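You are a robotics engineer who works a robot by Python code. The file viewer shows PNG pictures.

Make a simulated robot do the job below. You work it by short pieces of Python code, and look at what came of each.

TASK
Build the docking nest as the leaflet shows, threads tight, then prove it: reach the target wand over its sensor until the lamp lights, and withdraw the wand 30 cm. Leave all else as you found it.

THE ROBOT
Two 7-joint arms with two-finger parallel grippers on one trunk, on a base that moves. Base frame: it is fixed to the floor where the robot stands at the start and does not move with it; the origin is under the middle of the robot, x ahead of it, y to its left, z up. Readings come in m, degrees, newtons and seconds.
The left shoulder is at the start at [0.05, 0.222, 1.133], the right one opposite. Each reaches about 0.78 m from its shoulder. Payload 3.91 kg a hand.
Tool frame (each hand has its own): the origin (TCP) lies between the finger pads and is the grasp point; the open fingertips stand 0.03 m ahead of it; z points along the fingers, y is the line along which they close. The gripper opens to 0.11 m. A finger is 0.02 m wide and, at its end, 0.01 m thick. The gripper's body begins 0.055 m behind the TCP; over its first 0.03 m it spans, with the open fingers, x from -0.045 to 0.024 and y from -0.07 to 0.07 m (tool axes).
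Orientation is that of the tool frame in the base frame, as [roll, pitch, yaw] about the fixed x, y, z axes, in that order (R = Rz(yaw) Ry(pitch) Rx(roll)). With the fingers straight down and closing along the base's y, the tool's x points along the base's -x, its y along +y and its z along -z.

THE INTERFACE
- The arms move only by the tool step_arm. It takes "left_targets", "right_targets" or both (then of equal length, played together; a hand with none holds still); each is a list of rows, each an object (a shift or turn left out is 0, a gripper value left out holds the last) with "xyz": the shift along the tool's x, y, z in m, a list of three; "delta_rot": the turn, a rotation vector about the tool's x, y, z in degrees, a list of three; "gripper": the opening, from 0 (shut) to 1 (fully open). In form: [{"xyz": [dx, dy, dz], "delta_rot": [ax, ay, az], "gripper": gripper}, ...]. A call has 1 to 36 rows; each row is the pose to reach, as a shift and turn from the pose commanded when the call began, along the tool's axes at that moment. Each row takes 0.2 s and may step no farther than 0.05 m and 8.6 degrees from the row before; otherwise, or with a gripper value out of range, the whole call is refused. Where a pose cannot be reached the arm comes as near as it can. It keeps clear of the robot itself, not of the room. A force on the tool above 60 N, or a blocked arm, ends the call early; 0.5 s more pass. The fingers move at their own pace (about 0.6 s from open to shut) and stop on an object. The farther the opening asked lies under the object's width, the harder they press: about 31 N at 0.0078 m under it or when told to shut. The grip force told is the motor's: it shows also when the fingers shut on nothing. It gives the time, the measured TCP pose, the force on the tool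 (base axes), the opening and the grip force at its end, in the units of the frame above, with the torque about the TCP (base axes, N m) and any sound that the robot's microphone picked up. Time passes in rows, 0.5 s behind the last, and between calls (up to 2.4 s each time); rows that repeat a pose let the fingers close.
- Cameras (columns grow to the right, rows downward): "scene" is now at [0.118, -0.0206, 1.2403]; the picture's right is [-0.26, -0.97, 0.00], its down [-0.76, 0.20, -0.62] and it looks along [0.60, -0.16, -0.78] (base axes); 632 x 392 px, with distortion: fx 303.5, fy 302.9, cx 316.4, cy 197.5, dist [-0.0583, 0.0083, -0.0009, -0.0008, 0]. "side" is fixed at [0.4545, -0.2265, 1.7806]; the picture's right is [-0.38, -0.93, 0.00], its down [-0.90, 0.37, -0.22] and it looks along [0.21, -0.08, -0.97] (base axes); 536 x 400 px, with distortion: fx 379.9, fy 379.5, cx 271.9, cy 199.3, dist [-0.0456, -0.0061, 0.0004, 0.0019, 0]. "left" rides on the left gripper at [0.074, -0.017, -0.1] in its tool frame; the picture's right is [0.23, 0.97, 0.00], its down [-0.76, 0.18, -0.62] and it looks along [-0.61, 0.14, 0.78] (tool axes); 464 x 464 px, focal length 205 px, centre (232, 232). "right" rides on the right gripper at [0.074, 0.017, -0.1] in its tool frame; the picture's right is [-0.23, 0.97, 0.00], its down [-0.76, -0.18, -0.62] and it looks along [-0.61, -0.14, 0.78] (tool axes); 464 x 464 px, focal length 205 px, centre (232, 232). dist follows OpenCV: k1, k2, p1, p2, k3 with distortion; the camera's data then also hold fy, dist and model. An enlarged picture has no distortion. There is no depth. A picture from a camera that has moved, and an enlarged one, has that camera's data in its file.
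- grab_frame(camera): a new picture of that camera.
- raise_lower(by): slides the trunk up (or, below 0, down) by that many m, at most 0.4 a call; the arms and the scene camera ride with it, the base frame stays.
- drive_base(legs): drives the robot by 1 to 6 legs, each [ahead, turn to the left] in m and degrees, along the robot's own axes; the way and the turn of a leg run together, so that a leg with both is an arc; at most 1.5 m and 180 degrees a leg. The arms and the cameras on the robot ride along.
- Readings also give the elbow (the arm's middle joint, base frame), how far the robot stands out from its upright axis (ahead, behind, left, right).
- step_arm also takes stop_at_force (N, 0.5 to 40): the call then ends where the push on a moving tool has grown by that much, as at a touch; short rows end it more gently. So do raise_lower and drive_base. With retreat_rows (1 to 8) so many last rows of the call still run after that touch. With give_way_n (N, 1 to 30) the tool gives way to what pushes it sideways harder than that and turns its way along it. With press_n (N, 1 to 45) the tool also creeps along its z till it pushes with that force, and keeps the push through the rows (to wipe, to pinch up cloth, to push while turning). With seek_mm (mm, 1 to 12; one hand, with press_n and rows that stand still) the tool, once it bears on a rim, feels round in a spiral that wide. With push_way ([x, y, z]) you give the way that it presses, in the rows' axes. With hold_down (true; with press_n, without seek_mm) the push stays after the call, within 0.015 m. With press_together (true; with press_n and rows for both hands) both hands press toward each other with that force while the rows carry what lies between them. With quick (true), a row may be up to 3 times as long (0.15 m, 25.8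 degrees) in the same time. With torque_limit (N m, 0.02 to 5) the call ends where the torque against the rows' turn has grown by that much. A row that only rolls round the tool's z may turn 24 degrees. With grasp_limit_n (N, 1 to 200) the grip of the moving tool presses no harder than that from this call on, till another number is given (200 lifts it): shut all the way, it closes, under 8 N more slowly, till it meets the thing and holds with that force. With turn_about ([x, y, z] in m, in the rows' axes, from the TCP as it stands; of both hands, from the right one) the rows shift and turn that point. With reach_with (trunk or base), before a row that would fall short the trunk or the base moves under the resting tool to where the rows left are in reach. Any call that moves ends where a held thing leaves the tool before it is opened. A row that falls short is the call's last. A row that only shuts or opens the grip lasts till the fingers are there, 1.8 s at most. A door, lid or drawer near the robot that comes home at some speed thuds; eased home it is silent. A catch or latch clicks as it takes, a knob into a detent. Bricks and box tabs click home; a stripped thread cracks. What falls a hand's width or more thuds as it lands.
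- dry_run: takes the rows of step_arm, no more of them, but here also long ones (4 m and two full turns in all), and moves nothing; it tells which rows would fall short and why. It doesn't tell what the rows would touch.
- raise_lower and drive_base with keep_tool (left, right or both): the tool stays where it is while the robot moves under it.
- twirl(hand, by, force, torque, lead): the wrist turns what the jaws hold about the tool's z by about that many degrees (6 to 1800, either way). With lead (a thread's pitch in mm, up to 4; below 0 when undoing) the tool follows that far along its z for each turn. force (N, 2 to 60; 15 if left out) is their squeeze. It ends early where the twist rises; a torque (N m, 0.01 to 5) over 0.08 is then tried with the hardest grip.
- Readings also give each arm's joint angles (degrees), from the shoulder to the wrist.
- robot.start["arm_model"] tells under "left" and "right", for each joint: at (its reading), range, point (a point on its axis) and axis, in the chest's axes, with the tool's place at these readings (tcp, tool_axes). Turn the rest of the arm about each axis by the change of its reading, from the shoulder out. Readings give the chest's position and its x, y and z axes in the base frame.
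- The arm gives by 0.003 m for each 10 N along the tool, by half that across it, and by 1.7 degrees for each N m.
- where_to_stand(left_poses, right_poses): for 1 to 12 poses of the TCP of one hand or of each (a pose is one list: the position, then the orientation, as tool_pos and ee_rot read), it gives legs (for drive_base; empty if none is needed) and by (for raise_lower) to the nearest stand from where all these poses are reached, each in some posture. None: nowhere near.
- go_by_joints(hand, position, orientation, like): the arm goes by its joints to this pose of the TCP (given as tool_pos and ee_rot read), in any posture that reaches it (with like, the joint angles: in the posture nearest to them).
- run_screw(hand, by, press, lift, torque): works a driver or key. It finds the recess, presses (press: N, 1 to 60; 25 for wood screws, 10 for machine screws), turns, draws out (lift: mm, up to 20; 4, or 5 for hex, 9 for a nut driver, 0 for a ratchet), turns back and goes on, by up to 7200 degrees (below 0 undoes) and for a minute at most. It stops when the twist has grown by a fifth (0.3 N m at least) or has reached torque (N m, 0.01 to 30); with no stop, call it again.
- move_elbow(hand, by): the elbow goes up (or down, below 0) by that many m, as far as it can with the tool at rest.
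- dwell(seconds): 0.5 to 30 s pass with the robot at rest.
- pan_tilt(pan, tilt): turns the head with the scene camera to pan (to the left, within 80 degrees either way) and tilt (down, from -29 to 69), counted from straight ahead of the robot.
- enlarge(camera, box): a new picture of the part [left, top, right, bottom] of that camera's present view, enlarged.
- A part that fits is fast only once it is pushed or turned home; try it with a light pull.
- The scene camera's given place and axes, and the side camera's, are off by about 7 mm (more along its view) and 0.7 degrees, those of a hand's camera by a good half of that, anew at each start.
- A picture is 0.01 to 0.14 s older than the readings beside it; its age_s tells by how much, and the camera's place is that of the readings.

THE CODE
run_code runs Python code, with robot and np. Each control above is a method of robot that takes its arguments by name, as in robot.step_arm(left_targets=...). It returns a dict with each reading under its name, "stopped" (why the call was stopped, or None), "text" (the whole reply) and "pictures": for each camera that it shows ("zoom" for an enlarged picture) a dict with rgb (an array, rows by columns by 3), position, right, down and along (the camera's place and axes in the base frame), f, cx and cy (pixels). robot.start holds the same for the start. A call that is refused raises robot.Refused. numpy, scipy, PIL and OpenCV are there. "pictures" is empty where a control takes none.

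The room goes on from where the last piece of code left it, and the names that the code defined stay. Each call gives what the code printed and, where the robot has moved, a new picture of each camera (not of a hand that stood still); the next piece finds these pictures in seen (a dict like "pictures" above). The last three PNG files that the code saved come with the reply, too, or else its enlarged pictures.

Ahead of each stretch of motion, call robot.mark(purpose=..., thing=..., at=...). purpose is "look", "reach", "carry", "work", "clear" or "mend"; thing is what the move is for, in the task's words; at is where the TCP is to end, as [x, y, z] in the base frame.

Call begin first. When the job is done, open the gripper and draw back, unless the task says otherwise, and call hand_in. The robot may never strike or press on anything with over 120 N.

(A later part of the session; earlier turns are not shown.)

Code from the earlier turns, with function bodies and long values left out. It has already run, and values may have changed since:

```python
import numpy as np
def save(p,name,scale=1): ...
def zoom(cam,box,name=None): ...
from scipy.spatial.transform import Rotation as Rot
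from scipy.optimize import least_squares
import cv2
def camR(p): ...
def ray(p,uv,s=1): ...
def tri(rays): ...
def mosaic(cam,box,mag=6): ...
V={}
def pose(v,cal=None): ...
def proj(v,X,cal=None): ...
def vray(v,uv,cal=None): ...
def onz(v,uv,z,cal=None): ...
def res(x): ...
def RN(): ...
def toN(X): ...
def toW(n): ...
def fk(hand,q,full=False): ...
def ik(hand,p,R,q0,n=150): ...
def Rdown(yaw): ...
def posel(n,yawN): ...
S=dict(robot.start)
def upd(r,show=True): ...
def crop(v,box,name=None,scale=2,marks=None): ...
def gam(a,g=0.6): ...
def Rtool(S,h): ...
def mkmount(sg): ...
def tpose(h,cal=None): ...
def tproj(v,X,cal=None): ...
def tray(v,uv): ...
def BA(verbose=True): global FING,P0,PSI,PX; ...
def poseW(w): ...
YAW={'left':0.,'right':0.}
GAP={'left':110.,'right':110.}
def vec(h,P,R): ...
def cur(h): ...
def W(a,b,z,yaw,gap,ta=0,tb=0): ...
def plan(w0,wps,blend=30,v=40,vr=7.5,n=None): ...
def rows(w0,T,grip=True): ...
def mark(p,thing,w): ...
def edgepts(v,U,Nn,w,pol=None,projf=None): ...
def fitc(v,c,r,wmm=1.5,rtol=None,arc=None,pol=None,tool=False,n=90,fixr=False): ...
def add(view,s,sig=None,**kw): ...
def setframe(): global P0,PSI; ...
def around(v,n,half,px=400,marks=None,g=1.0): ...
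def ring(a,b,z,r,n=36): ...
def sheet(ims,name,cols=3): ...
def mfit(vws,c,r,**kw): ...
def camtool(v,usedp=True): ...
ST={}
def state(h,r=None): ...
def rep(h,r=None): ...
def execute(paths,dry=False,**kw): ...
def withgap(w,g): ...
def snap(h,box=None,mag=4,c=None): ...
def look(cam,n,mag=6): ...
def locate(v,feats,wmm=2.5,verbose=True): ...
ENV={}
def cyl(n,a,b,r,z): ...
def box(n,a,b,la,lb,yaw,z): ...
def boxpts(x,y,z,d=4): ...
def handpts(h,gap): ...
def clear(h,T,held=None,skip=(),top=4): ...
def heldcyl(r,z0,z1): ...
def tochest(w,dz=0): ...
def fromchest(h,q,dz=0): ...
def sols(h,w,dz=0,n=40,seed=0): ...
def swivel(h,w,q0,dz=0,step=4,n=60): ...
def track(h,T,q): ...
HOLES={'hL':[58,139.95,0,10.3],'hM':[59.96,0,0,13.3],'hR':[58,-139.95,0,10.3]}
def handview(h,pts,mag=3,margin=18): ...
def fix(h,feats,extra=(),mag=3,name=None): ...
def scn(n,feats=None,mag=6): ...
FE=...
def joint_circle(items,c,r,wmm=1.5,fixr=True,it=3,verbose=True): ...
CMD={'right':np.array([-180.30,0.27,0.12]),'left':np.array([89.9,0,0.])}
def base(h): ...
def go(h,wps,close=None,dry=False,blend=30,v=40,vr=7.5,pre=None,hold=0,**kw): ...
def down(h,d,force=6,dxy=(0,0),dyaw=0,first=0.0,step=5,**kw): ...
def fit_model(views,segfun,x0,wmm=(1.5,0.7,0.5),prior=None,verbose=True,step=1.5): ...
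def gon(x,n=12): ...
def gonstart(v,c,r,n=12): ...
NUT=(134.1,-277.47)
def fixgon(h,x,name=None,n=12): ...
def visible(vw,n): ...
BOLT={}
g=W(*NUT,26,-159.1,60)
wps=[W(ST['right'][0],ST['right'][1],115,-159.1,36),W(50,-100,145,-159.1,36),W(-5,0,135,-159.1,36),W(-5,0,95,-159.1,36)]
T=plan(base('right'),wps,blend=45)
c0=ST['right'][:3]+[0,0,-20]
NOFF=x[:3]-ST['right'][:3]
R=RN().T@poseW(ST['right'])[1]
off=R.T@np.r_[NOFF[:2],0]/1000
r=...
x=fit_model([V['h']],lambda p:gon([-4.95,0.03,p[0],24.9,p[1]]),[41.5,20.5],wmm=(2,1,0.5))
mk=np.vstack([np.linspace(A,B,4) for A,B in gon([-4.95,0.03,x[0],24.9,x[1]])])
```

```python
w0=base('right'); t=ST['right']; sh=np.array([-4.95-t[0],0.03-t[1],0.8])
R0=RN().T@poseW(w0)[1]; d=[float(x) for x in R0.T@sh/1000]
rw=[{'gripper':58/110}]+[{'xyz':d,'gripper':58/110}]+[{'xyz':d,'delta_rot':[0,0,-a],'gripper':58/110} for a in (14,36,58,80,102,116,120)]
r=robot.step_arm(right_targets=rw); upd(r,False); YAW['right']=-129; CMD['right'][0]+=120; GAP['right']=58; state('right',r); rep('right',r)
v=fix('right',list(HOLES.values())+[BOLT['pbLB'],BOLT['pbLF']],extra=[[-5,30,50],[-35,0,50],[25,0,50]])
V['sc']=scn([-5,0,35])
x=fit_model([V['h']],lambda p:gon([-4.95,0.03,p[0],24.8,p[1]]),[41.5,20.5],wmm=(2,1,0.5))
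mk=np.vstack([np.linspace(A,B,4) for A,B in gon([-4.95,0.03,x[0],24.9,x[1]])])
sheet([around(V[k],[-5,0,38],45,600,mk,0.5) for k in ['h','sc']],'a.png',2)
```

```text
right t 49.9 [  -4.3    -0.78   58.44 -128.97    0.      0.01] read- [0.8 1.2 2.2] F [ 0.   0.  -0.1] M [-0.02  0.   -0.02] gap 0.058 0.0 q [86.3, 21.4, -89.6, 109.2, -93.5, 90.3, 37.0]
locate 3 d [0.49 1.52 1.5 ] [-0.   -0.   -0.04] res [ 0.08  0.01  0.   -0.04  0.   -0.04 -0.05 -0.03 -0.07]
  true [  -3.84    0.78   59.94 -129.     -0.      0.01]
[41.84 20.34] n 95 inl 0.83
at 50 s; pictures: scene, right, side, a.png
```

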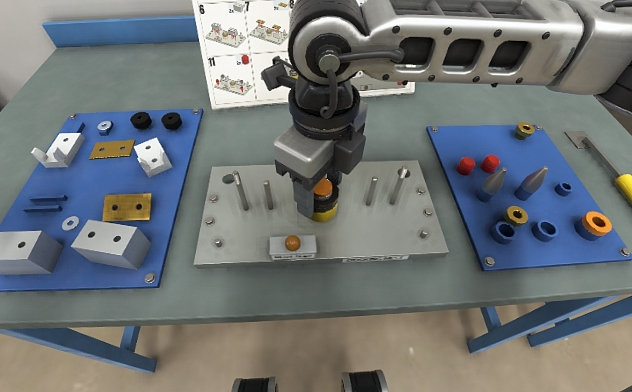

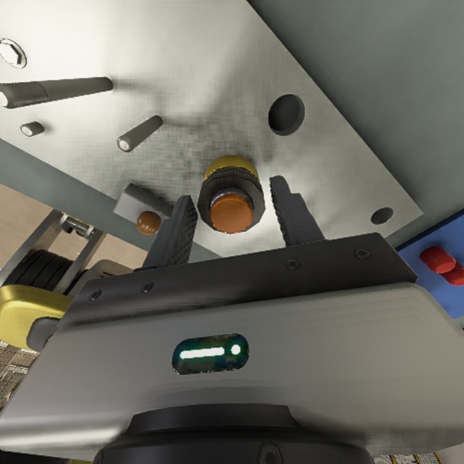

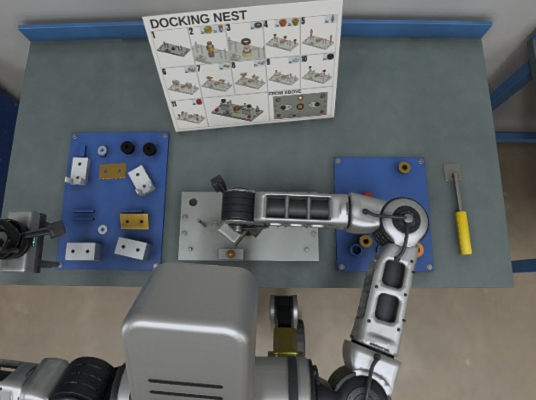

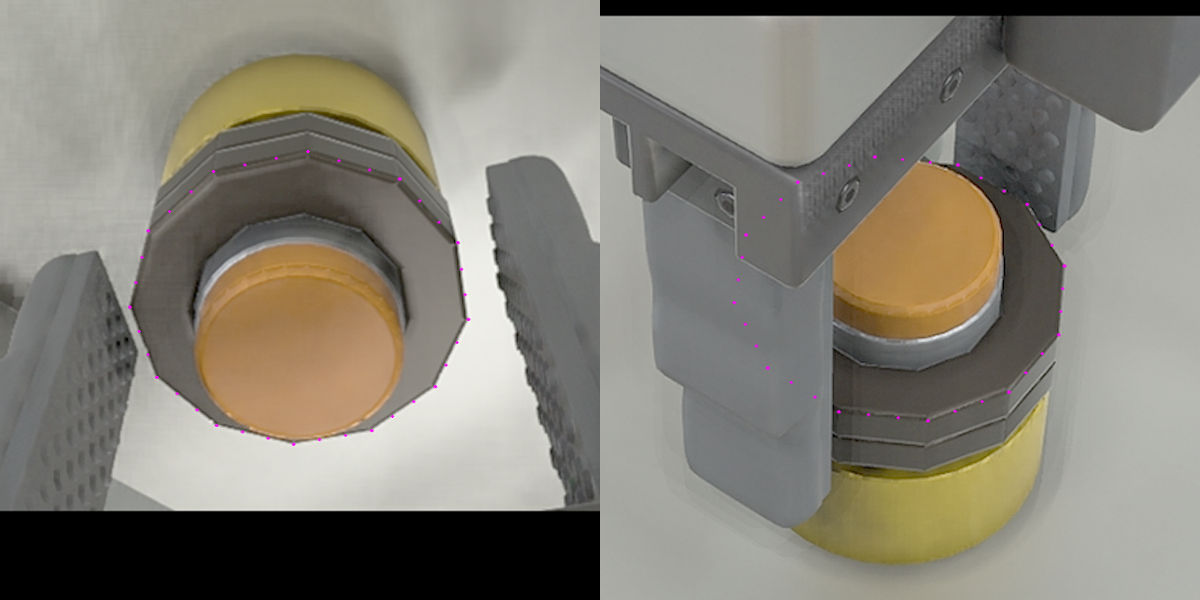

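```python
R0=RN().T@poseW(base('right'))[1]; d=[float(x) for x in R0.T@np.array([-1.1,-0.75,0])/1000]
r=robot.step_arm(right_targets=[{'xyz':d,'gripper':50/110},{'xyz':d,'gripper':43/110}]); upd(r,False); state('right',r); rep('right',r)
r=robot.twirl(hand='right',by=720,force=15,torque=0.7,lead=1.5); upd(r,False); YAW['right']=-129-(S['right_joint angles'][6]-37); state('right'); rep('right',r); print(r['text'][-600:])
v=fix('right',list(HOLES.values()),extra=[[-5,30,50],[-35,0,50],[25,0,50],[-5,-30,50]])
V['sc']=scn([-5,0,35])
sheet([around(V[k],[-5,0,38],45,600,None,0.5) for k in ['h','sc']],'a.png',2)
```

```text
right t 50.4 [  -3.79   -0.57   59.29 -129.12   -0.03   -0.07] read- [-0.2  1.1  1.3] F [ 2.4  1.7 -0.1] M [ 0.04 -0.   -0.03] gap 0.0484 15.9 q [86.3, 21.5, -89.6, 109.5, -93.6, 90.2, 37.3]
right t 97.9 [  -5.49   -1.32   55.93 -129.11    0.34    0.07] read- [2.4 0.9 1. ] F [ 0.4 -0.1 -1. ] M [-0.02  0.    0.03] gap 0.0733 0.1 q [80.7, 21.4, -84.2, 109.5, -97.3, 94.8, 36.5]
   >> None {'left_mean force': [0.17, 0.09, -0.23], 'right_mean force': [-0.02, 0.27, 0.1], 'fingers rolled': 720.0, 'strokes': 6}
t_ee_rot: [-179.8, -0.1, 28.0]
right_force: [0.3, -0.2, -1.0]
right_mean force: [-0.02, 0.27, 0.1]
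right_moment: [-0.02, 0.01, 0.03]
right_finger_gap: 0.0733
right_gripper_force: 0.1
right_joint angles: [80.7, 21.4, -84.2, 109.5, -97.3, 94.8, 36.5]
right_elbow: [0.4625, -0.4705, 1.0876]
trunk travel left (down, up): [-0.375, 0.107]
robot x, y, heading: [0.2731, -0.0499, -22.9]
stands out: [0.45, 0.293, 0.581, 0.367]
chest position: [0.2751, -0.0545, 1.1328]
chest axes: [[0.9219, -0.3875, 0.0], [0.3875, 0.9219, 0.0], [0.0, 0.0, 1.0]]
head pan, tilt: [-3.9, 54.1]
fingers rolled: 720.0
strokes: 6
locate 2 d [0.79 1.82 0.85] [-0.01 -0.01  0.06] res [ 0.04 -0.02  0.   -0.05  0.01 -0.06]
  true [  -4.64    0.43   56.77 -129.05    0.34    0.06]
at 98 s; pictures: scene, right, side, a.png
```

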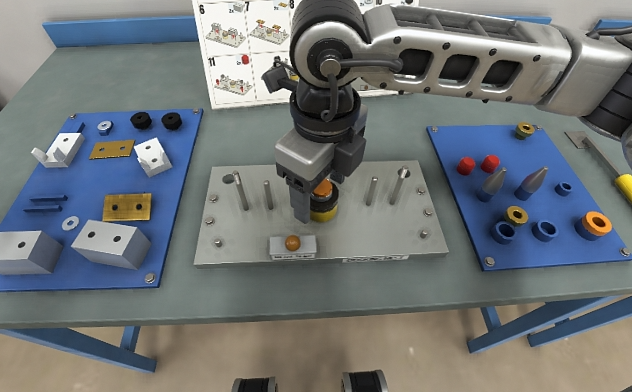

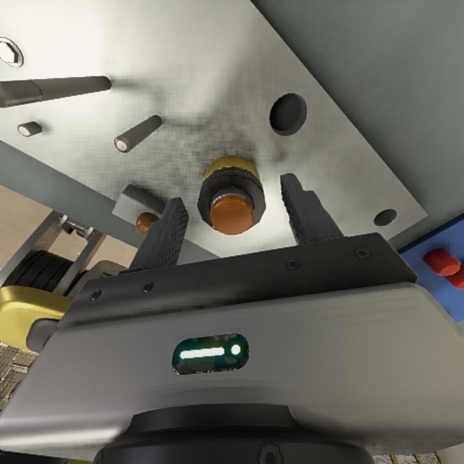

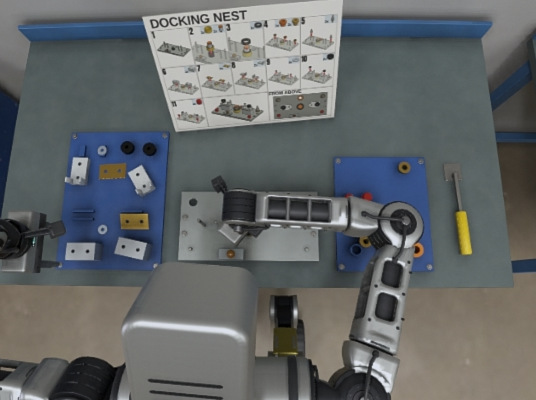

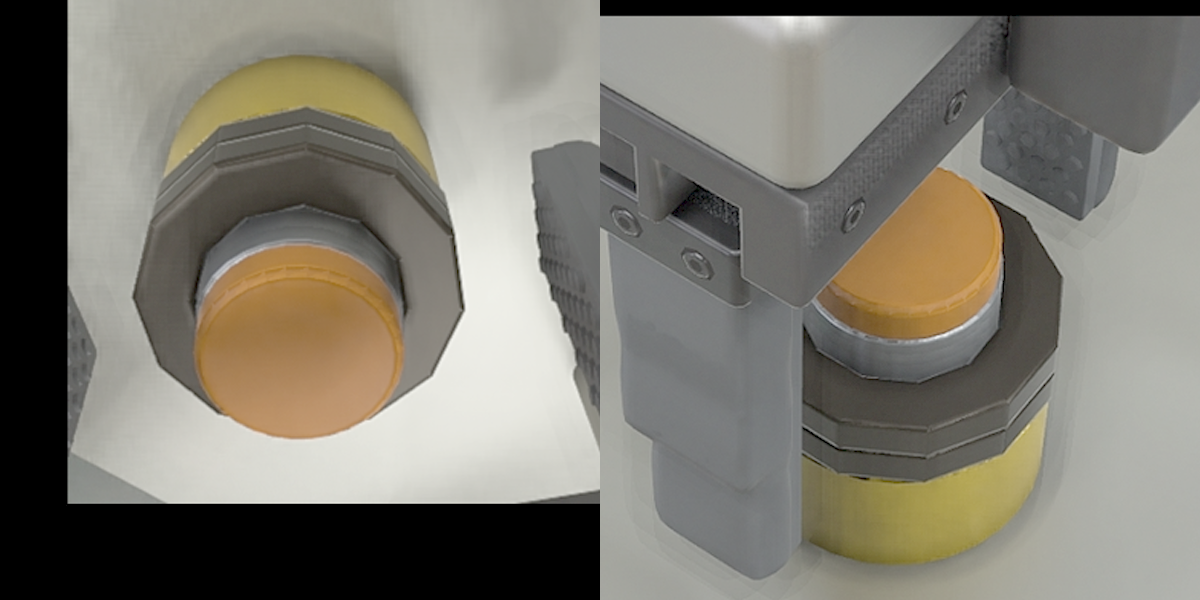

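```python
def nutz(v): return fit_model([v],lambda p:gon([-4.95,0.03,p[0],24.8,p[1]]),[39,20.5],wmm=(2,1,0.5))
nutz(V['h']); nutz(V['sc'])
r=robot.twirl(hand='right',by=720,force=15,torque=0.7,lead=1.5); upd(r,False); YAW['right']=-129-(S['right_joint angles'][6]-37); state('right'); rep('right',r)
v=fix('right',list(HOLES.values()),extra=[[-5,30,50],[-35,0,50],[25,0,50],[-5,-30,50]])
V['sc']=scn([-5,0,35])
sheet([around(V[k],[-5,0,38],45,600,None,0.5) for k in ['h','sc']],'a.png',2)
```

```text
[39.02 19.99] n 88 inl 0.72
[39.08 20.6 ] n 73 inl 0.68
right t 146.7 [  -4.78   -0.48   55.28 -156.19    0.12    0.06] read- [1.1 0.8 1.5] F [-0.3 -0.  -0.1] M [ 0.    0.   -0.02] gap 0.0732 0.1 q [77.6, 21.0, -81.3, 109.6, -99.4, 97.7, 63.4]
   >> the twist at the wrist rose to the torque asked for {'left_mean force': [-0.05, -0.19, -0.01], 'right_mean force': [0.07, 0.02, 0.15], 'fingers rolled': 564.0, 'strokes': 6}
locate 3 d [-0.08  0.59  0.18] [-0.07  0.03 -0.05] res [-0.01  0.02  0.13 -0.02 -0.06  0.06  0.03  0.04  0.02]
  true [  -4.87    0.04   55.48 -156.24    0.05    0.06]
at 147 s; pictures: scene, right, side, a.png
```

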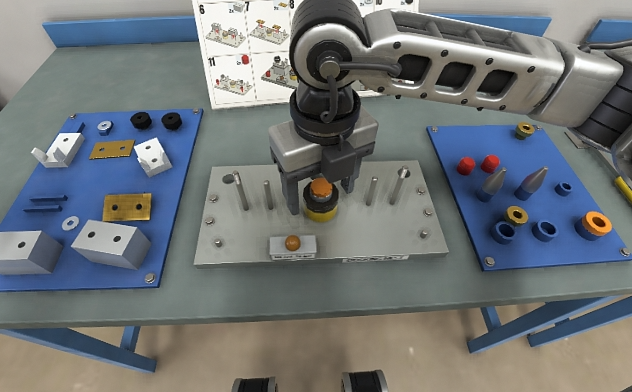

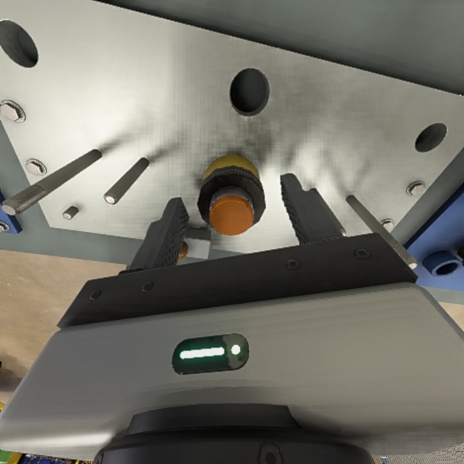

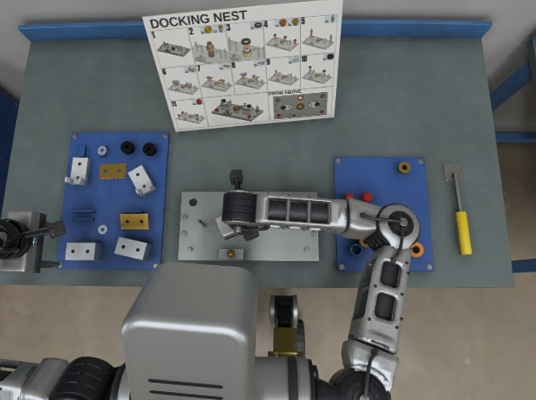

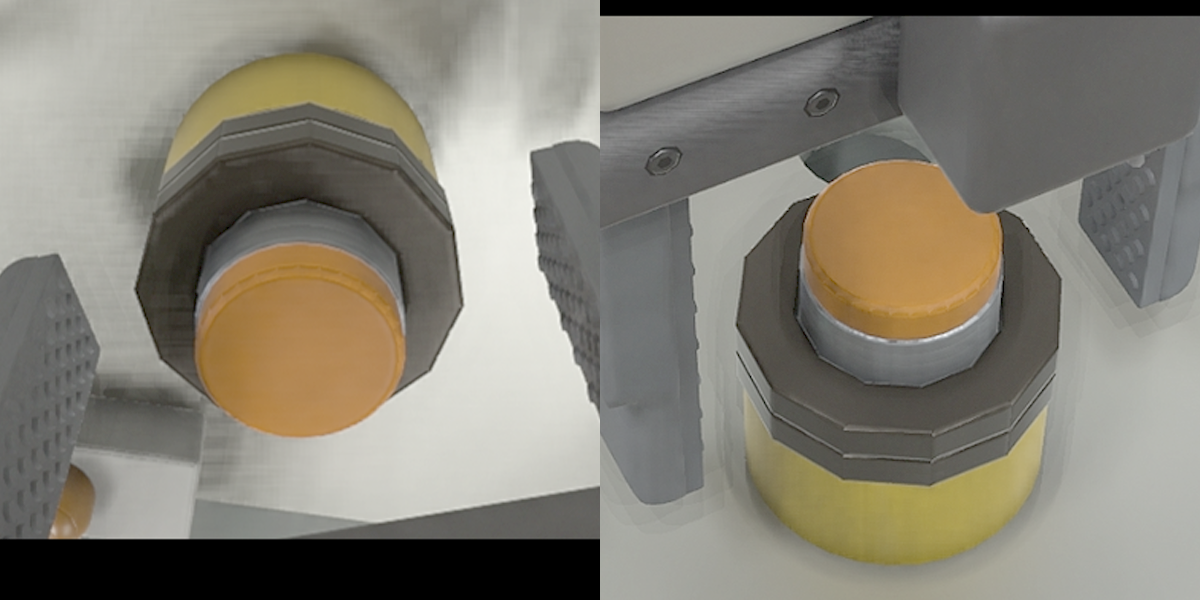

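```python
fit_model([V['h'],V['sc']],gon,[-4.95,0,38,24.8,24],wmm=(1.5,1,0.5))
cyl('nut',-5,0,25,38); GAP['right']=73; ST['right'][6]=73; CMD['right']=np.array([-156.2,0.1,0.0])
OBp=(-59.97,-399.8); w=ST['right']
wps=[W(w[0],w[1],135,-160,73),W(*OBp,135,-180,50),W(*OBp,62,-180,50)]
clear('right',plan(w,wps,blend=45),skip=('sens','nut'))
mark('reach','orange bush',W(*OBp,40,0,0))
r=go('right',wps,blend=45)
v=fix('right',[FE['ob'],BOLT['tRFR'],[-60,-324.6,7.6,10.65]],mag=4); sheet([around(v,[*OBp,18],40,500,ring(*FE['ob']),0.7)],'a.png',1)
```

```text
[-4.73 -0.02 37.37 24.92 22.6 ] n 165 inl 0.88
clear: [(('finger', 'dowR'), 13.4), (('finger', 'ob'), 15.6), (('finger', 'yel'), 17.3), (('finger', 'sock'), 18.5)]
right t 150.3 [ -62.43 -399.79   61.12 -180.06   -0.17    0.18] read- [1.5 0.7 1.4] F [0.4 0.1 0.1] M [ 0.02 -0.01 -0.01] gap 0.0501 0.1 q [74.0, 97.0, -78.5, 120.1, -90.5, 85.6, 23.6]
locate 2 d [0.39 0.56 1.15] [ 0.02 -0.    0.01] res [-0.03  0.01 -0.02  0.02 -0.01 -0.01]
  true [ -62.05 -399.21   62.28 -180.05   -0.15    0.19]
at 150 s; pictures: scene, right, side, a.png
```

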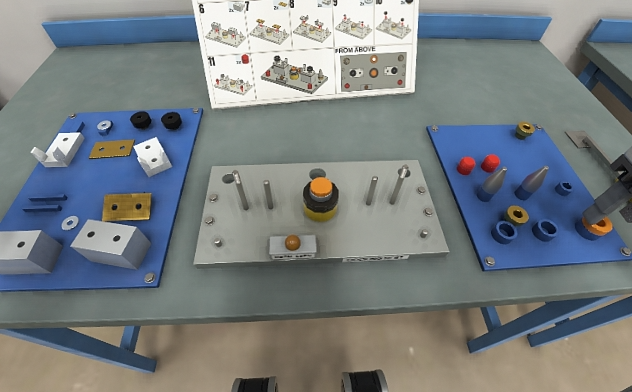

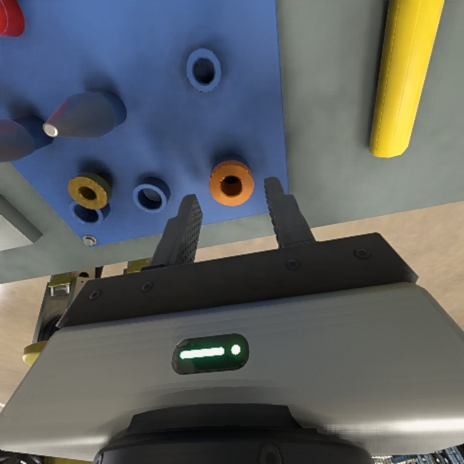

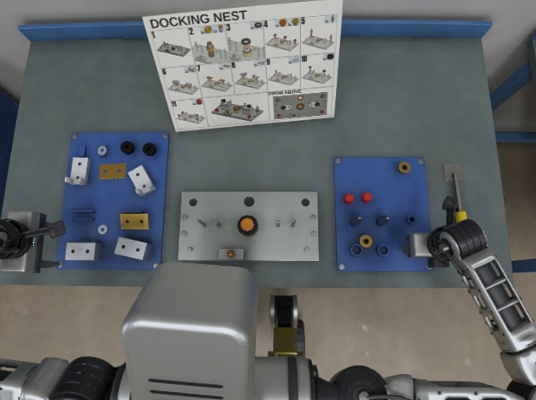

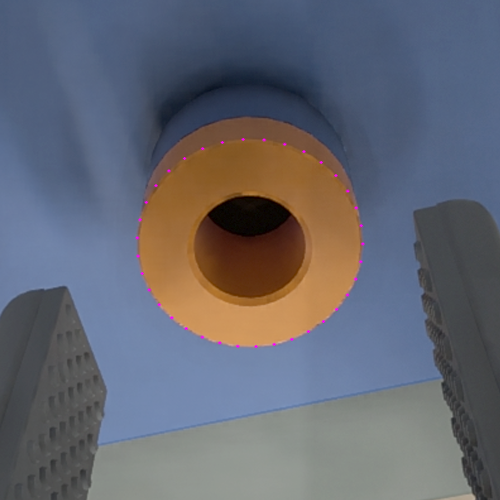

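```python
def grab(h,g,close,above=12,v=15):
    return go(h,[g+[0,0,above,0,0,0,0],g],close=close,v=v,blend=5)
r=grab('right',W(*OBp,40.5,-180,48),24)
assert 0.032<S['right_finger_gap']<0.038
ENV.pop('ob'); cyl('obH',*OBp,18,8)
wps=[W(ST['right'][0],ST['right'][1],135,-180,24),W(60,-130,148,-180,24),W(60,0,120,-180,24),W(60,0,54,-180,24)]
T=plan(base('right'),wps,blend=45); clear('right',np.array([withgap(x,35) for x in T]),np.vstack([heldcyl(18,22,33),heldcyl(13,33,47)]),skip=('trayR','table','obH'))
mark('carry','orange bush',W(60,0,32.5,0,0))
r=go('right',wps,blend=45)
v=fix('right',[HOLES['hL'],HOLES['hR']],extra=[[35,0,35],[85,0,0]])
c0=ST['right'][:3]+[0,0,-22.5]; V['sc']=scn(c0-[0,0,15])
x=joint_circle([(V['h'],None),(V['sc'],None)],c0,18,wmm=2.0)
sheet([around(V[k],c0-[0,0,15],45,600,np.vstack([ring(*x),ring(*HOLES['hM'])]),0.7) for k in ['h','sc']],'a.png',2)
```

```text
right t 151.9 [ -59.8  -400.83   38.85 -180.16   -0.08    0.26] read- [ 0.6 -0.5  1.4] F [-0.6 -0.1  0.6] M [0.01 0.01 0.  ] gap 0.0351 31.7 q [71.7, 96.0, -80.5, 119.1, -92.6, 81.8, 23.6]
   >> None {'left_mean force': [-0.25, -0.02, 0.15], 'right_mean force': [-0.11, 0.13, 0.03]}
clear: [(('held', 'plate'), 7.0), (('held', 'nut'), 22.0), (('held', 'yel'), 23.0), (('finger', 'plate'), 24.0)]
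right t 155.7 [  62.54   -0.68   52.71 -179.99   -0.11    0.16] read- [-0.1  0.9 -0. ] F [ 0.8  0.2 -1.2] M [ 0.01  0.02 -0.03] gap 0.0351 30.9 q [83.5, 18.5, -86.1, 93.5, -95.8, 92.4, 74.9]
locate 2 d [0.27 0.66 0.57] [-0.03  0.01 -0.1 ] res [-0.04 -0.01  0.02  0.04  0.    0.04]
  true [  62.84    0.05   53.26 -180.09   -0.14    0.16]
scene camera moved [ 0.3816 -0.1056  1.2345]
[62.62 -0.   31.27 17.82] rms 0.449 [0.89, 0.93]
at 156 s; pictures: scene, right, side, a.png
```

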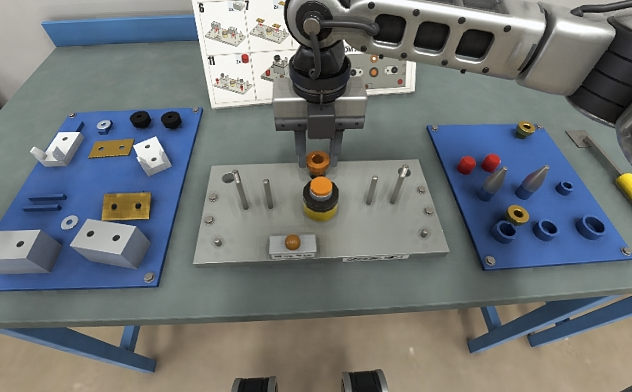

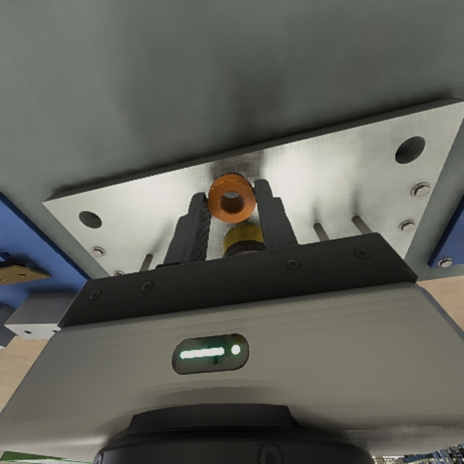

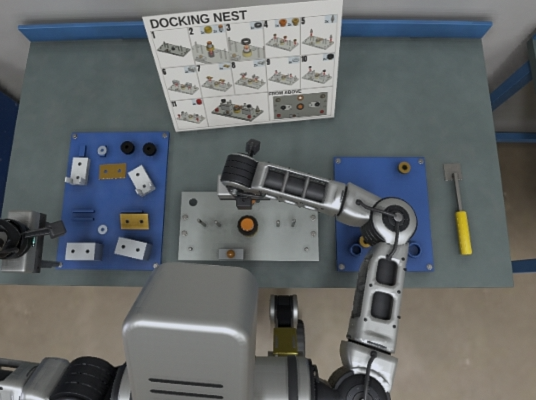

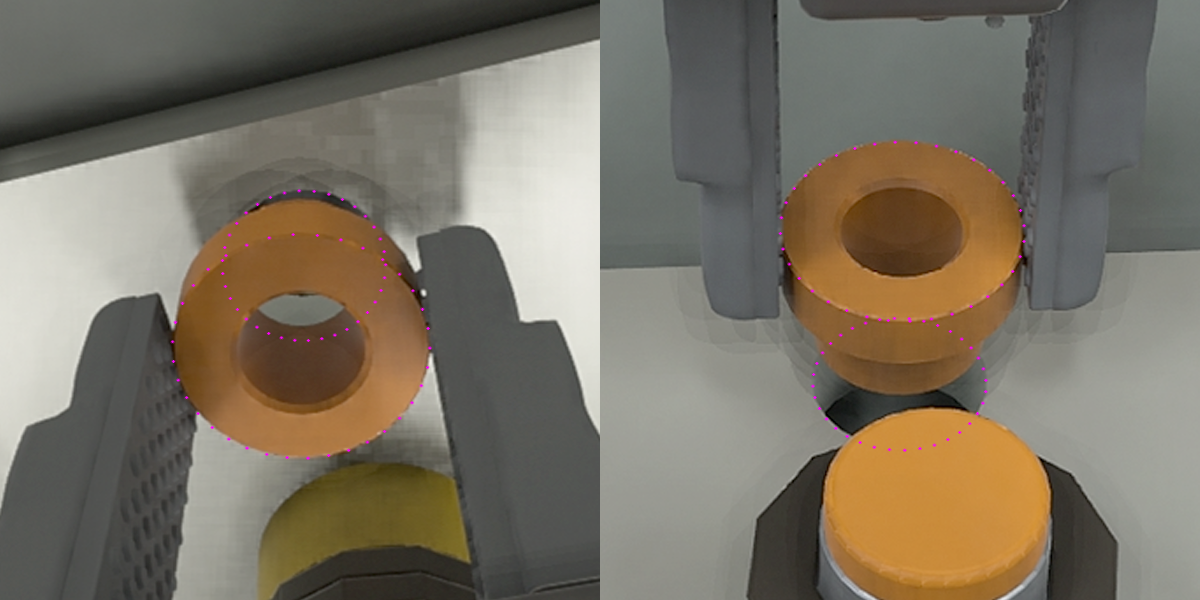

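```python
PLM=[HOLES['hL'],HOLES['hR'],BOLT['pbLB'],BOLT['pbLF'],BOLT['pbRB'],BOLT['pbRF']]
SC={'pos':None}
def scn(n,mag=6):
    v=look('scene',n,mag); v.pop('dpose',None)
    key=np.r_[v['position'],v['along'],S['clock']]
    if SC['pos'] is None or not np.allclose(key,SC['pos']):
        a=look('scene',[0,158,0]); b=look('scene',[0,-158,0]); d0=V['scene1']['dpose'].copy(); data=[]
        for t,fs in ((a,[BOLT['pbLB'],BOLT['pbLF']]),(b,[BOLT['pbRB'],BOLT['pbRF']])):
            t['dpose']=d0.copy(); t['position']=v['position']
            for c in fs:
                u=proj(V['scene1'],toW(c[:3])); h=26; ref=V['scene1']; s_=t['f']/ref['f']
                ut=proj(t,toW(c[:3]))
                def patch(im,u,sc,h):
                    M=np.array([[sc,0,h-sc*(u[0]-0.5)],[0,sc,h-sc*(u[1]-0.5)]]); return cv2.warpAffine(im,M,(2*h+1,2*h+1),flags=cv2.INTER_CUBIC).astype(np.float32).mean(2)
                A=patch(ref['rgb'],u,1,h); B=patch(t['rgb'],ut,1/s_,h+16); m=cv2.matchTemplate(B,A,cv2.TM_CCOEFF_NORMED); iy,ix=np.unravel_index(m.argmax(),m.shape)
                if m.max()<0.75 or not(0<ix<32 and 0<iy<32): continue
                sub=lambda a,b,c:0.5*(a-c)/(a-2*b+c); dd=np.array([ix-16+sub(*m[iy,ix-1:ix+2]),iy-16+sub(*m[iy-1:iy+2,ix])])*s_
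                data.append((t,c[:3],ut+dd))
        def res(x):
            r=[x[:3]/0.0015,x[3:]/0.0004]
            for t,c,u in data: t['dpose']=d0+x; r.append((proj(t,toW(c))-u)/0.3)
            return np.concatenate(r)
        s=least_squares(res,np.zeros(6),x_scale=0.001); SC['pos']=key; SC['d']=d0+s.x
        print('scene fix',len(data),(s.x[:3]@RN()*1000).round(2),np.abs(s.fun[6:]).max().round(1) if data else '')
    v['dpose']=SC['d']; return v
V['sc']=scn(c0-[0,0,15])
x=joint_circle([(V['h'],None),(V['sc'],None)],c0,18,wmm=2.0,fixr=False)
y=joint_circle([(V['h'],[(-60,50)]),(V['sc'],[(120,240)])],x[:3]-[0,0,10],x[3],wmm=1.0,fixr=False)
sheet([around(V[k],c0-[0,0,15],35,500,np.vstack([ring(*x),ring(*y),ring(*HOLES['hM'])]),0.7) for k in ['h','sc']],'a.png',2)
```

```text
scene fix 4 [-0.03 -0.07  0.03] 0.2
[62.39 -0.03 31.02 17.76] rms 0.187 [0.9, 0.93]
[62.73 -0.03 21.32 17.74] rms 0.086 [0.82, 1.0]
at 156 s; pictures: a.png
```

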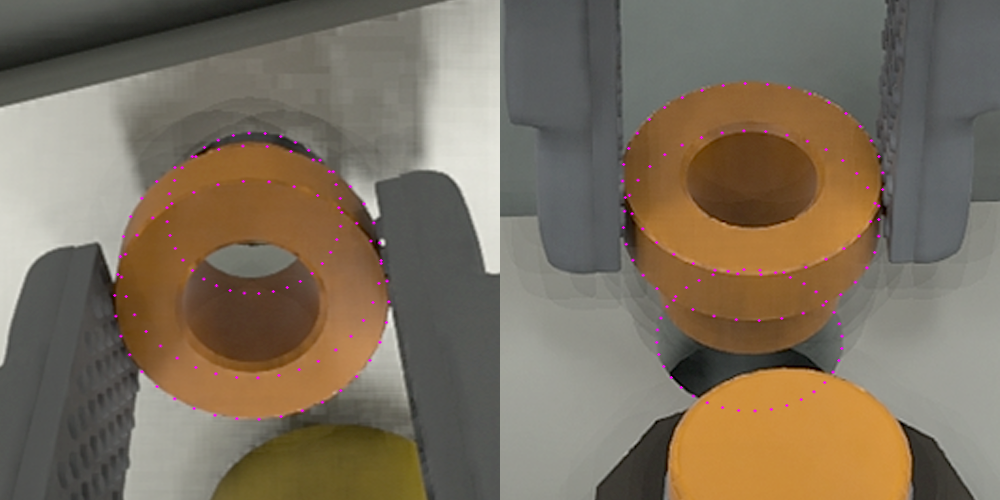

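```python
def revsegs(x,circs,n=48):
    Rr=Rot.from_rotvec(np.radians([x[3],x[4],0])).as_matrix(); out=[]
    for (dz,r,arc) in circs:
        t=np.radians(np.arange(arc[0],arc[1]+1e-6,360/n)); P=np.c_[r*np.cos(t),r*np.sin(t),dz+0*t]@Rr.T+x[:3]; out+=[(P[i],P[i+1]) for i in range(len(P)-1)]
    return out
def fit_rev(items,x0,wmm=(1.2,0.6,0.4),prior=(5,5,5,3,3,0.3),verbose=True):
    """items=[(view,[(dz,r,(arc0,arc1)),..])]; x = top centre, two tilts, radius offset"""
    x=np.r_[np.array(x0,float),np.zeros(6-len(x0))]; x0=x.copy()
    def pts(x,circs,dt=0.):
        Rr=Rot.from_rotvec(np.radians([x[3],x[4],0])).as_matrix(); P=[]
        for dz,r,arc in circs:
            t=np.radians(np.arange(arc[0],arc[1],4.))+dt; P.append(np.c_[(r+x[5])*np.cos(t),(r+x[5])*np.sin(t),dz+0*t])
        return np.vstack(P)@Rr.T+x[:3]
    for w in wmm:
        data=[]
        for v,circs in items:
            P,R=pose(v); U=proj(v,toW(pts(x,circs))); T=proj(v,toW(pts(x,circs,0.01)))-U; Nn=np.stack([T[:,1],-T[:,0]],1); Nn/=np.linalg.norm(Nn,axis=1,keepdims=True)
            sc=v['f']/((toW(x[:3])-P)@R[:,2])/1000; e=edgepts(v,U,Nn,max(w*sc,1.5)); keep={}
            for i,o,g in e:
                s_=min(g,30)*np.exp(-(o/(w*sc))**2)
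                if s_>keep.get(int(i),(0,0))[0]: keep[int(i)]=(s_,o)
            I=np.array(list(keep),int)
            if len(I): data.append((v,circs,I,U[I]+np.array([keep[i][1] for i in I])[:,None]*Nn[I],Nn[I]))
        res=lambda x:np.concatenate([((proj(v,toW(pts(x,c)[I]))-px)*n).sum(1) for v,c,I,px,n in data]+[(x-x0)/np.array(prior)])
        s=least_squares(res,x,loss='cauchy',f_scale=0.6); x=s.x
    if verbose: print('rev',x.round(2),'n',len(s.fun),'inl',(np.abs(s.fun)<0.8).mean().round(2))
    return x,[pts(x,c) for v,c in items]
def axispt(x,dz): return x[:3]+Rot.from_rotvec(np.radians([x[3],x[4],0])).as_matrix()@[0,0,dz]
x,mks=fit_rev([(V['h'],[(0,18,(0,360)),(-10,18,(-60,50))]),(V['sc'],[(0,18,(0,360)),(-10,18,(120,240))])],[62.4,0,31.1])
print(axispt(x,-24)); sheet([around(V[k],c0-[0,0,15],35,500,m,0.7) for k,m in zip(['h','sc'],mks)],'a.png',2)
```

```text
rev [62.44  0.03 31.06 -0.66 -0.78 -0.25] n 229 inl 0.76
[62.7689 -0.2506  7.0612]
at 156 s; pictures: a.png
```

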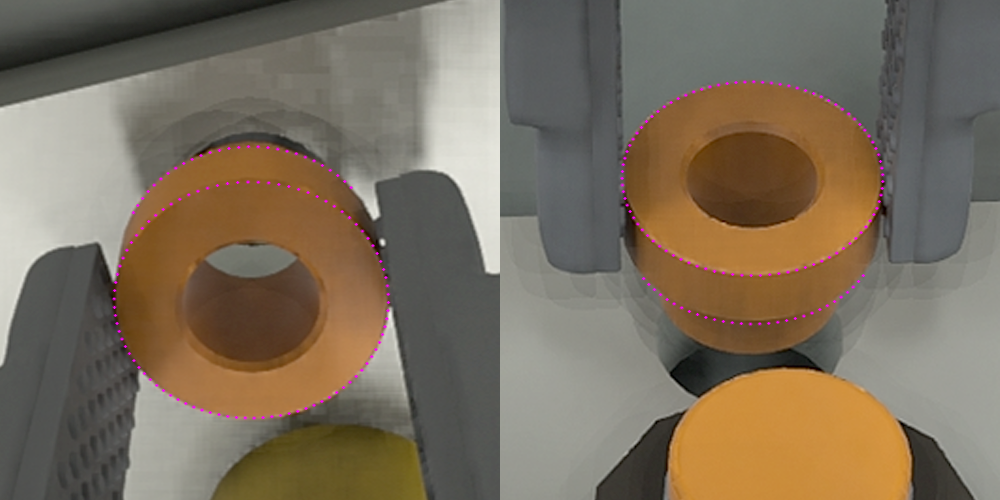

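```python
r=down('right',24,8,(-2.75,0.1),first=2,step=4)
v=fix('right',[HOLES['hL'],HOLES['hR']],extra=[[35,0,35],[85,0,0]]); V['sc']=scn([60,0,5])
x,mks=fit_rev([(V['h'],[(0,18,(0,360))]),(V['sc'],[(0,18,(-110,110))])],[60,0,ST['right'][2]-22.2],prior=(5,5,5,1,1,0.2))
sheet([around(V[k],[60,0,5],35,500,m,0.7) for k,m in zip(['h','sc'],mks)],'a.png',2)
```

```text
right t 157.6 [  58.96    0.32   30.92 -180.12   -0.17    0.26] read- [ 1.8 -0.1  1.1] F [-0.7  0.   2.5] M [-0.01  0.03 -0.03] gap 0.0351 31.2 q [81.5, 18.5, -87.6, 93.7, -97.8, 90.4, 75.2]
locate 2 d [1.02 0.05 1.19] [ 0.02 -0.02  0.04] res [ 0.01 -0.01  0.03 -0.02  0.01  0.05]
  true [  59.98    0.38   32.11 -180.09   -0.14    0.26]
scene fix 4 [ 0.04 -0.09 -0.13] 0.4
rev [59.92  0.22  9.98  0.39  0.62 -0.26] n 148 inl 0.91
at 158 s; pictures: scene, right, side, a.png
```

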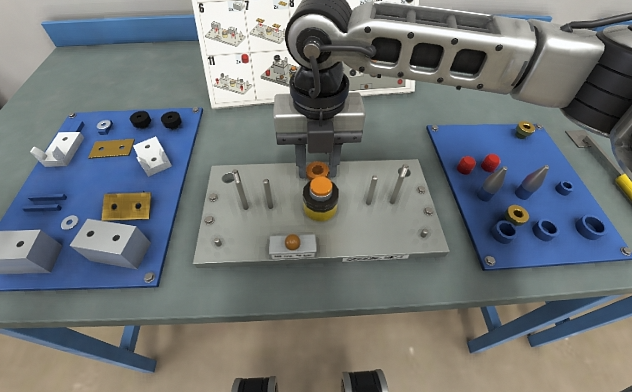

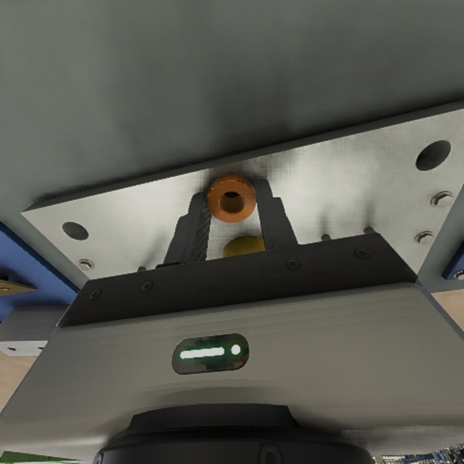

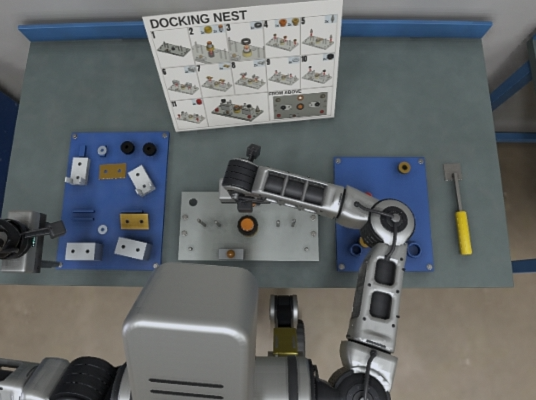

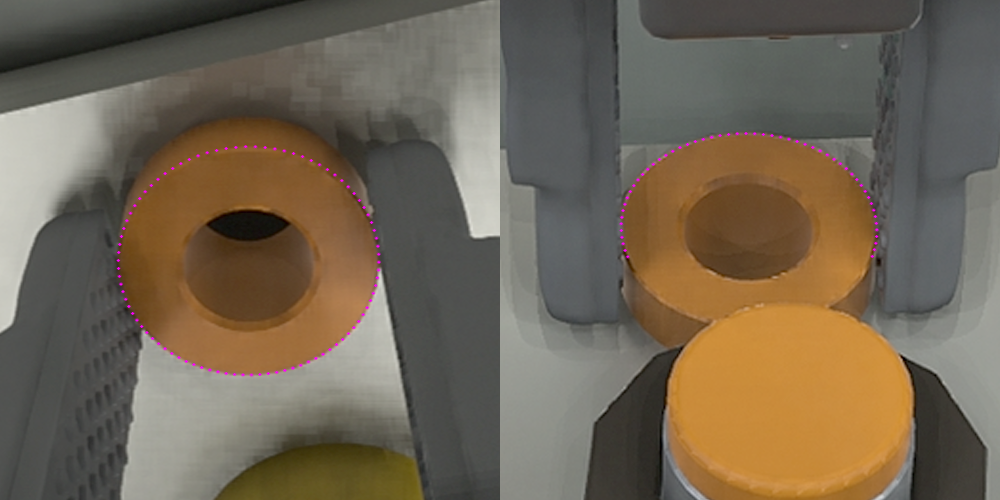

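```python
r=down('right',5,10,step=2.5)
cyl('ob',60,0,18,10); FE['ob']=[59.95,0.1,10,17.8]
B1=(-39.8,-281.64); w=ST['right']=ST['right'].copy(); w[:2]=[60,0.3]
wps=[W(w[0],w[1],120,-180,46),W(45,-150,135,-180,44),W(*B1,120,-180,44),W(*B1,60,-180,44)]
clear('right',plan(withgap(w,46),wps,blend=45),skip=('ob','plate'))
mark('reach','brass bush',W(*B1,40,0,0))
r=go('right',wps,pre=46,blend=45)
FE['bb1']=[*B1,16.0,14.8]; CUP1=[-59.9,-259.8,7.5,10.65]; CUP2=[-60,-324.7,7.55,10.65]
v=fix('right',[FE['bb1'],CUP2,BOLT['tRFL']],mag=4); sheet([around(v,[*B1,16],40,500,ring(*FE['bb1']),0.7)],'a.png',1)
```

```text
right t 158.2 [  59.57    0.09   31.03 -180.15   -0.16    0.12] read- [1.1 0.1 1. ] F [ 1.2 -1.  11.4] M [-0.11  0.01  0.05] gap 0.0351 30.7 q [81.4, 18.6, -87.6, 93.8, -98.0, 90.4, 75.2]
clear: [(('finger', 'bb1'), 15.6), (('finger', 'cup1'), 22.0), (('finger', 'cup2'), 22.0), (('finger', 'pin1'), 27.8)]
right t 162.0 [ -43.22 -283.4    56.08 -180.11    0.13   -0.07] read- [2.8 1.7 1.3] F [-0.3 -0.9  0.2] M [-0.   -0.02 -0.02] gap 0.0444 0.1 q [75.9, 79.8, -79.0, 128.9, -93.7, 89.2, 49.0]
locate 2 d [1.03 1.57 1.37] [0.03 0.02 0.05] res [-0.08 -0.05 -0.14  0.08  0.04  0.28]
  true [ -42.26 -281.87   57.49 -180.05    0.15   -0.05]
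at 162 s; pictures: scene, right, side, a.png
```

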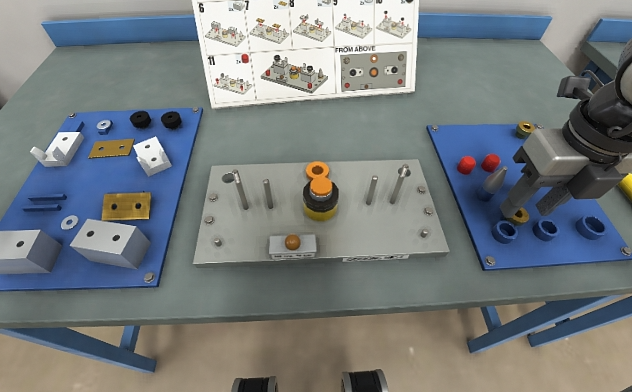

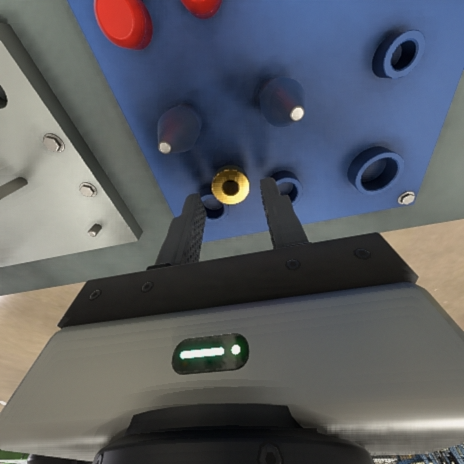

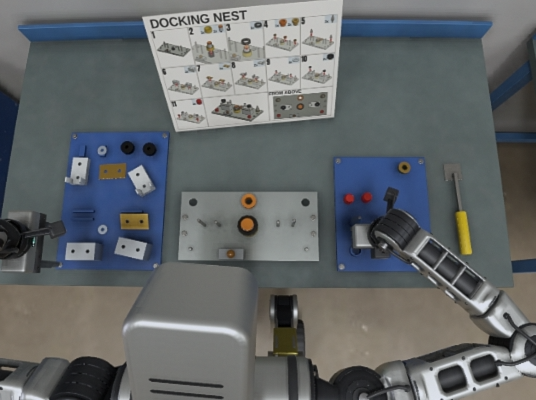

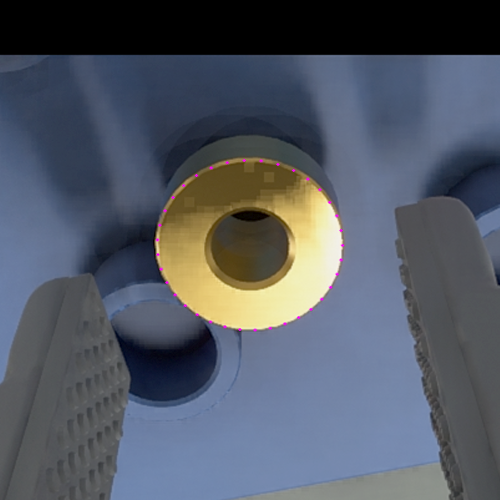

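```python
def base(h):
    w=ST[h].copy(); w[3:6]=CMD[h]; F=np.array(S[h+'_force'])@RN()
    if np.linalg.norm(F)>2.5: w[:3]-=F*[0.15,0.15,0.3]
    return w
r=grab('right',W(*B1,40.2,-180,42),18,above=10)
assert 0.027<S['right_finger_gap']<0.032
ENV.pop('bb1')
wps=[W(ST['right'][0],ST['right'][1],125,-180,18),W(58,-170,130,-180,18),W(58,-140,100,-180,18),W(58,-140,54,-180,18)]
T=plan(base('right'),wps,blend=40); clear('right',np.array([withgap(x,29) for x in T]),np.vstack([heldcyl(15,24,34),heldcyl(10,34,48)]),skip=('trayR','table','cup1','cup2'))
mark('carry','brass bush',W(58,-140,34,0,0))
r=go('right',wps,blend=40)
v=fix('right',[FE['ob'],BOLT['pbRB'],BOLT['pbRF'],BOLT['tRBL'],FE['bb2']],extra=[[35,-140,35],[85,-140,0]])
c0=ST['right'][:3]+[0,0,-24]; V['sc']=scn(c0-[0,0,15])
x,mks=fit_rev([(V['h'],[(0,14.9,(0,360)),(-10,14.9,(-60,50))]),(V['sc'],[(0,14.9,(0,360)),(-10,14.9,(100,210))])],c0,wmm=(2,1,0.5,0.4))
print(axispt(x,-24)); sheet([around(V[k],c0-[0,0,15],35,500,np.vstack([m,ring(*HOLES['hR'])]),0.7) for k,m in zip(['h','sc'],mks)],'a.png',2)
```

```text
right t 163.6 [ -40.89 -281.99   37.22 -180.15    0.01   -0.16] read- [1.  0.5 2.4] F [0.1 0.  0.8] M [ 0.02 -0.03  0.  ] gap 0.0291 30.7 q [73.6, 79.1, -80.4, 127.9, -96.4, 86.6, 49.0]
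   >> None {'left_mean force': [-0.34, 0.21, -0.04], 'right_mean force': [0.1, 0.03, 0.59]}
clear: [(('held', 'plate'), 6.0), (('held', 'pin1t'), 20.2), (('finger', 'plate'), 24.0), (('held', 'pbBR'), 25.1)]
right t 166.1 [  60.82 -138.34   52.25 -180.15   -0.01    0.17] read- [ 0.4 -1.   0.7] F [ 0.8  0.1 -1. ] M [0.03 0.   0.01] gap 0.0288 31.4 q [80.0, 42.8, -82.6, 105.8, -96.7, 92.7, 62.6]
locate 1 d [0.34 0.3  0.2 ] [ 0. -0. -0.] res [-0. -0. -0.]
  true [  61.16 -138.03   52.44 -180.16   -0.      0.16]
scene fix 4 [-0.01 -0.05 -0.01] 0.3
rev [  61.49 -138.4    30.09    0.23   -0.14   -0.01] n 195 inl 0.79
[  61.5501 -138.3073    6.094 ]
at 166 s; pictures: scene, right, side, a.png
```

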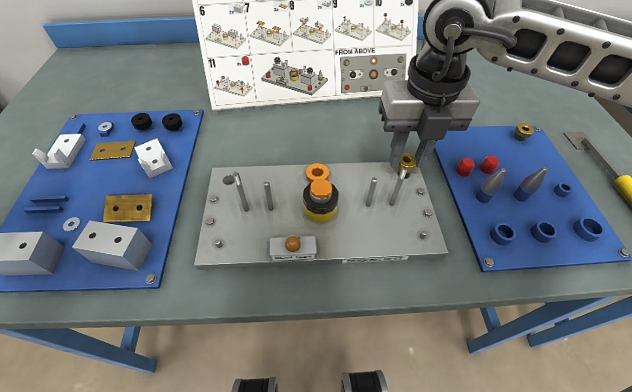

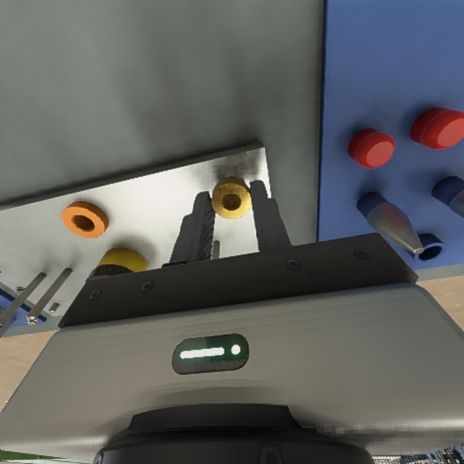

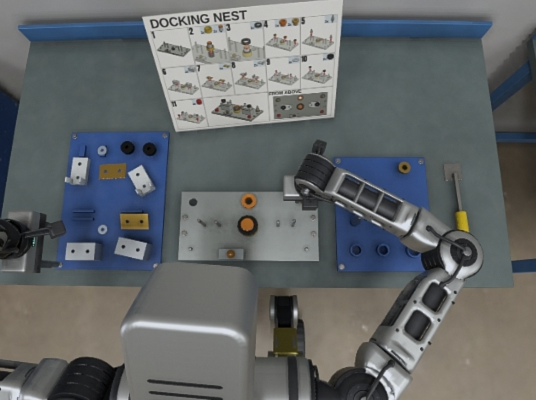

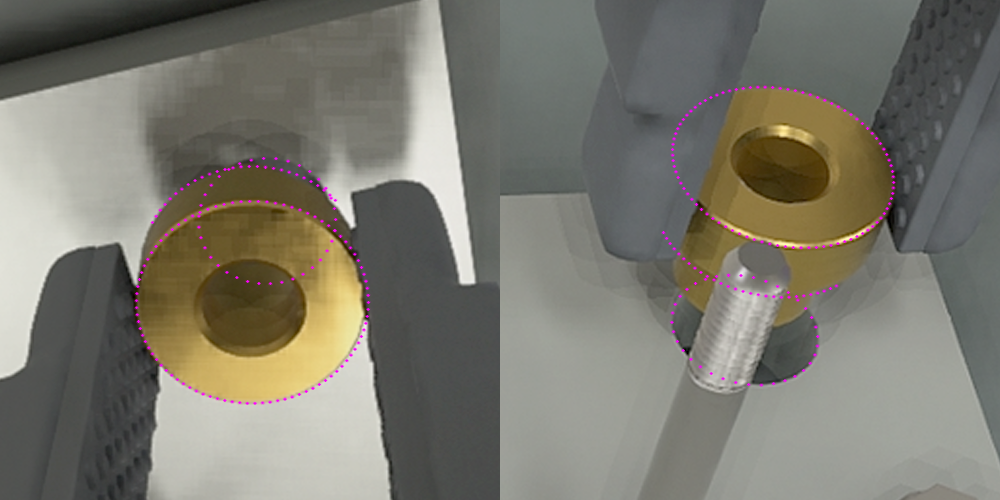

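```python
r=down('right',27,10,(-3.55,-1.65),first=1.5,step=4)
v=fix('right',[FE['ob']],extra=[[35,-140,25],[85,-140,0]]); V['sc']=scn([58,-140,5])
x,mks=fit_rev([(V['h'],[(0,14.9,(0,360))]),(V['sc'],[(0,14.9,(-110,110))])],[58,-140,ST['right'][2]-22.3],prior=(5,5,5,1,1,0.2))
sheet([around(V[k],[58,-140,5],35,400,m,0.7) for k,m in zip(['h','sc'],mks)],'a.png',2)
```

```text
right t 168.0 [  56.31 -140.37   32.08 -180.25    0.11   -0.15] read- [ 2.2 -0.6  0.1] F [1.4 0.7 8.7] M [-0.    0.03  0.03] gap 0.0288 30.7 q [77.7, 43.6, -83.7, 106.5, -99.1, 90.3, 62.6]
locate 1 d [0.56 0.69 0.09] [ 0.   -0.01 -0.01] res [-0.   -0.    0.02]
  true [  56.89 -139.66   32.16 -180.26    0.11   -0.15]
scene fix 4 [ 0.02 -0.03 -0.12] 0.4
rev [  57.54 -139.88   10.04   -1.15    0.24   -0.01] n 106 inl 0.93
at 168 s; pictures: scene, right, side, a.png
```

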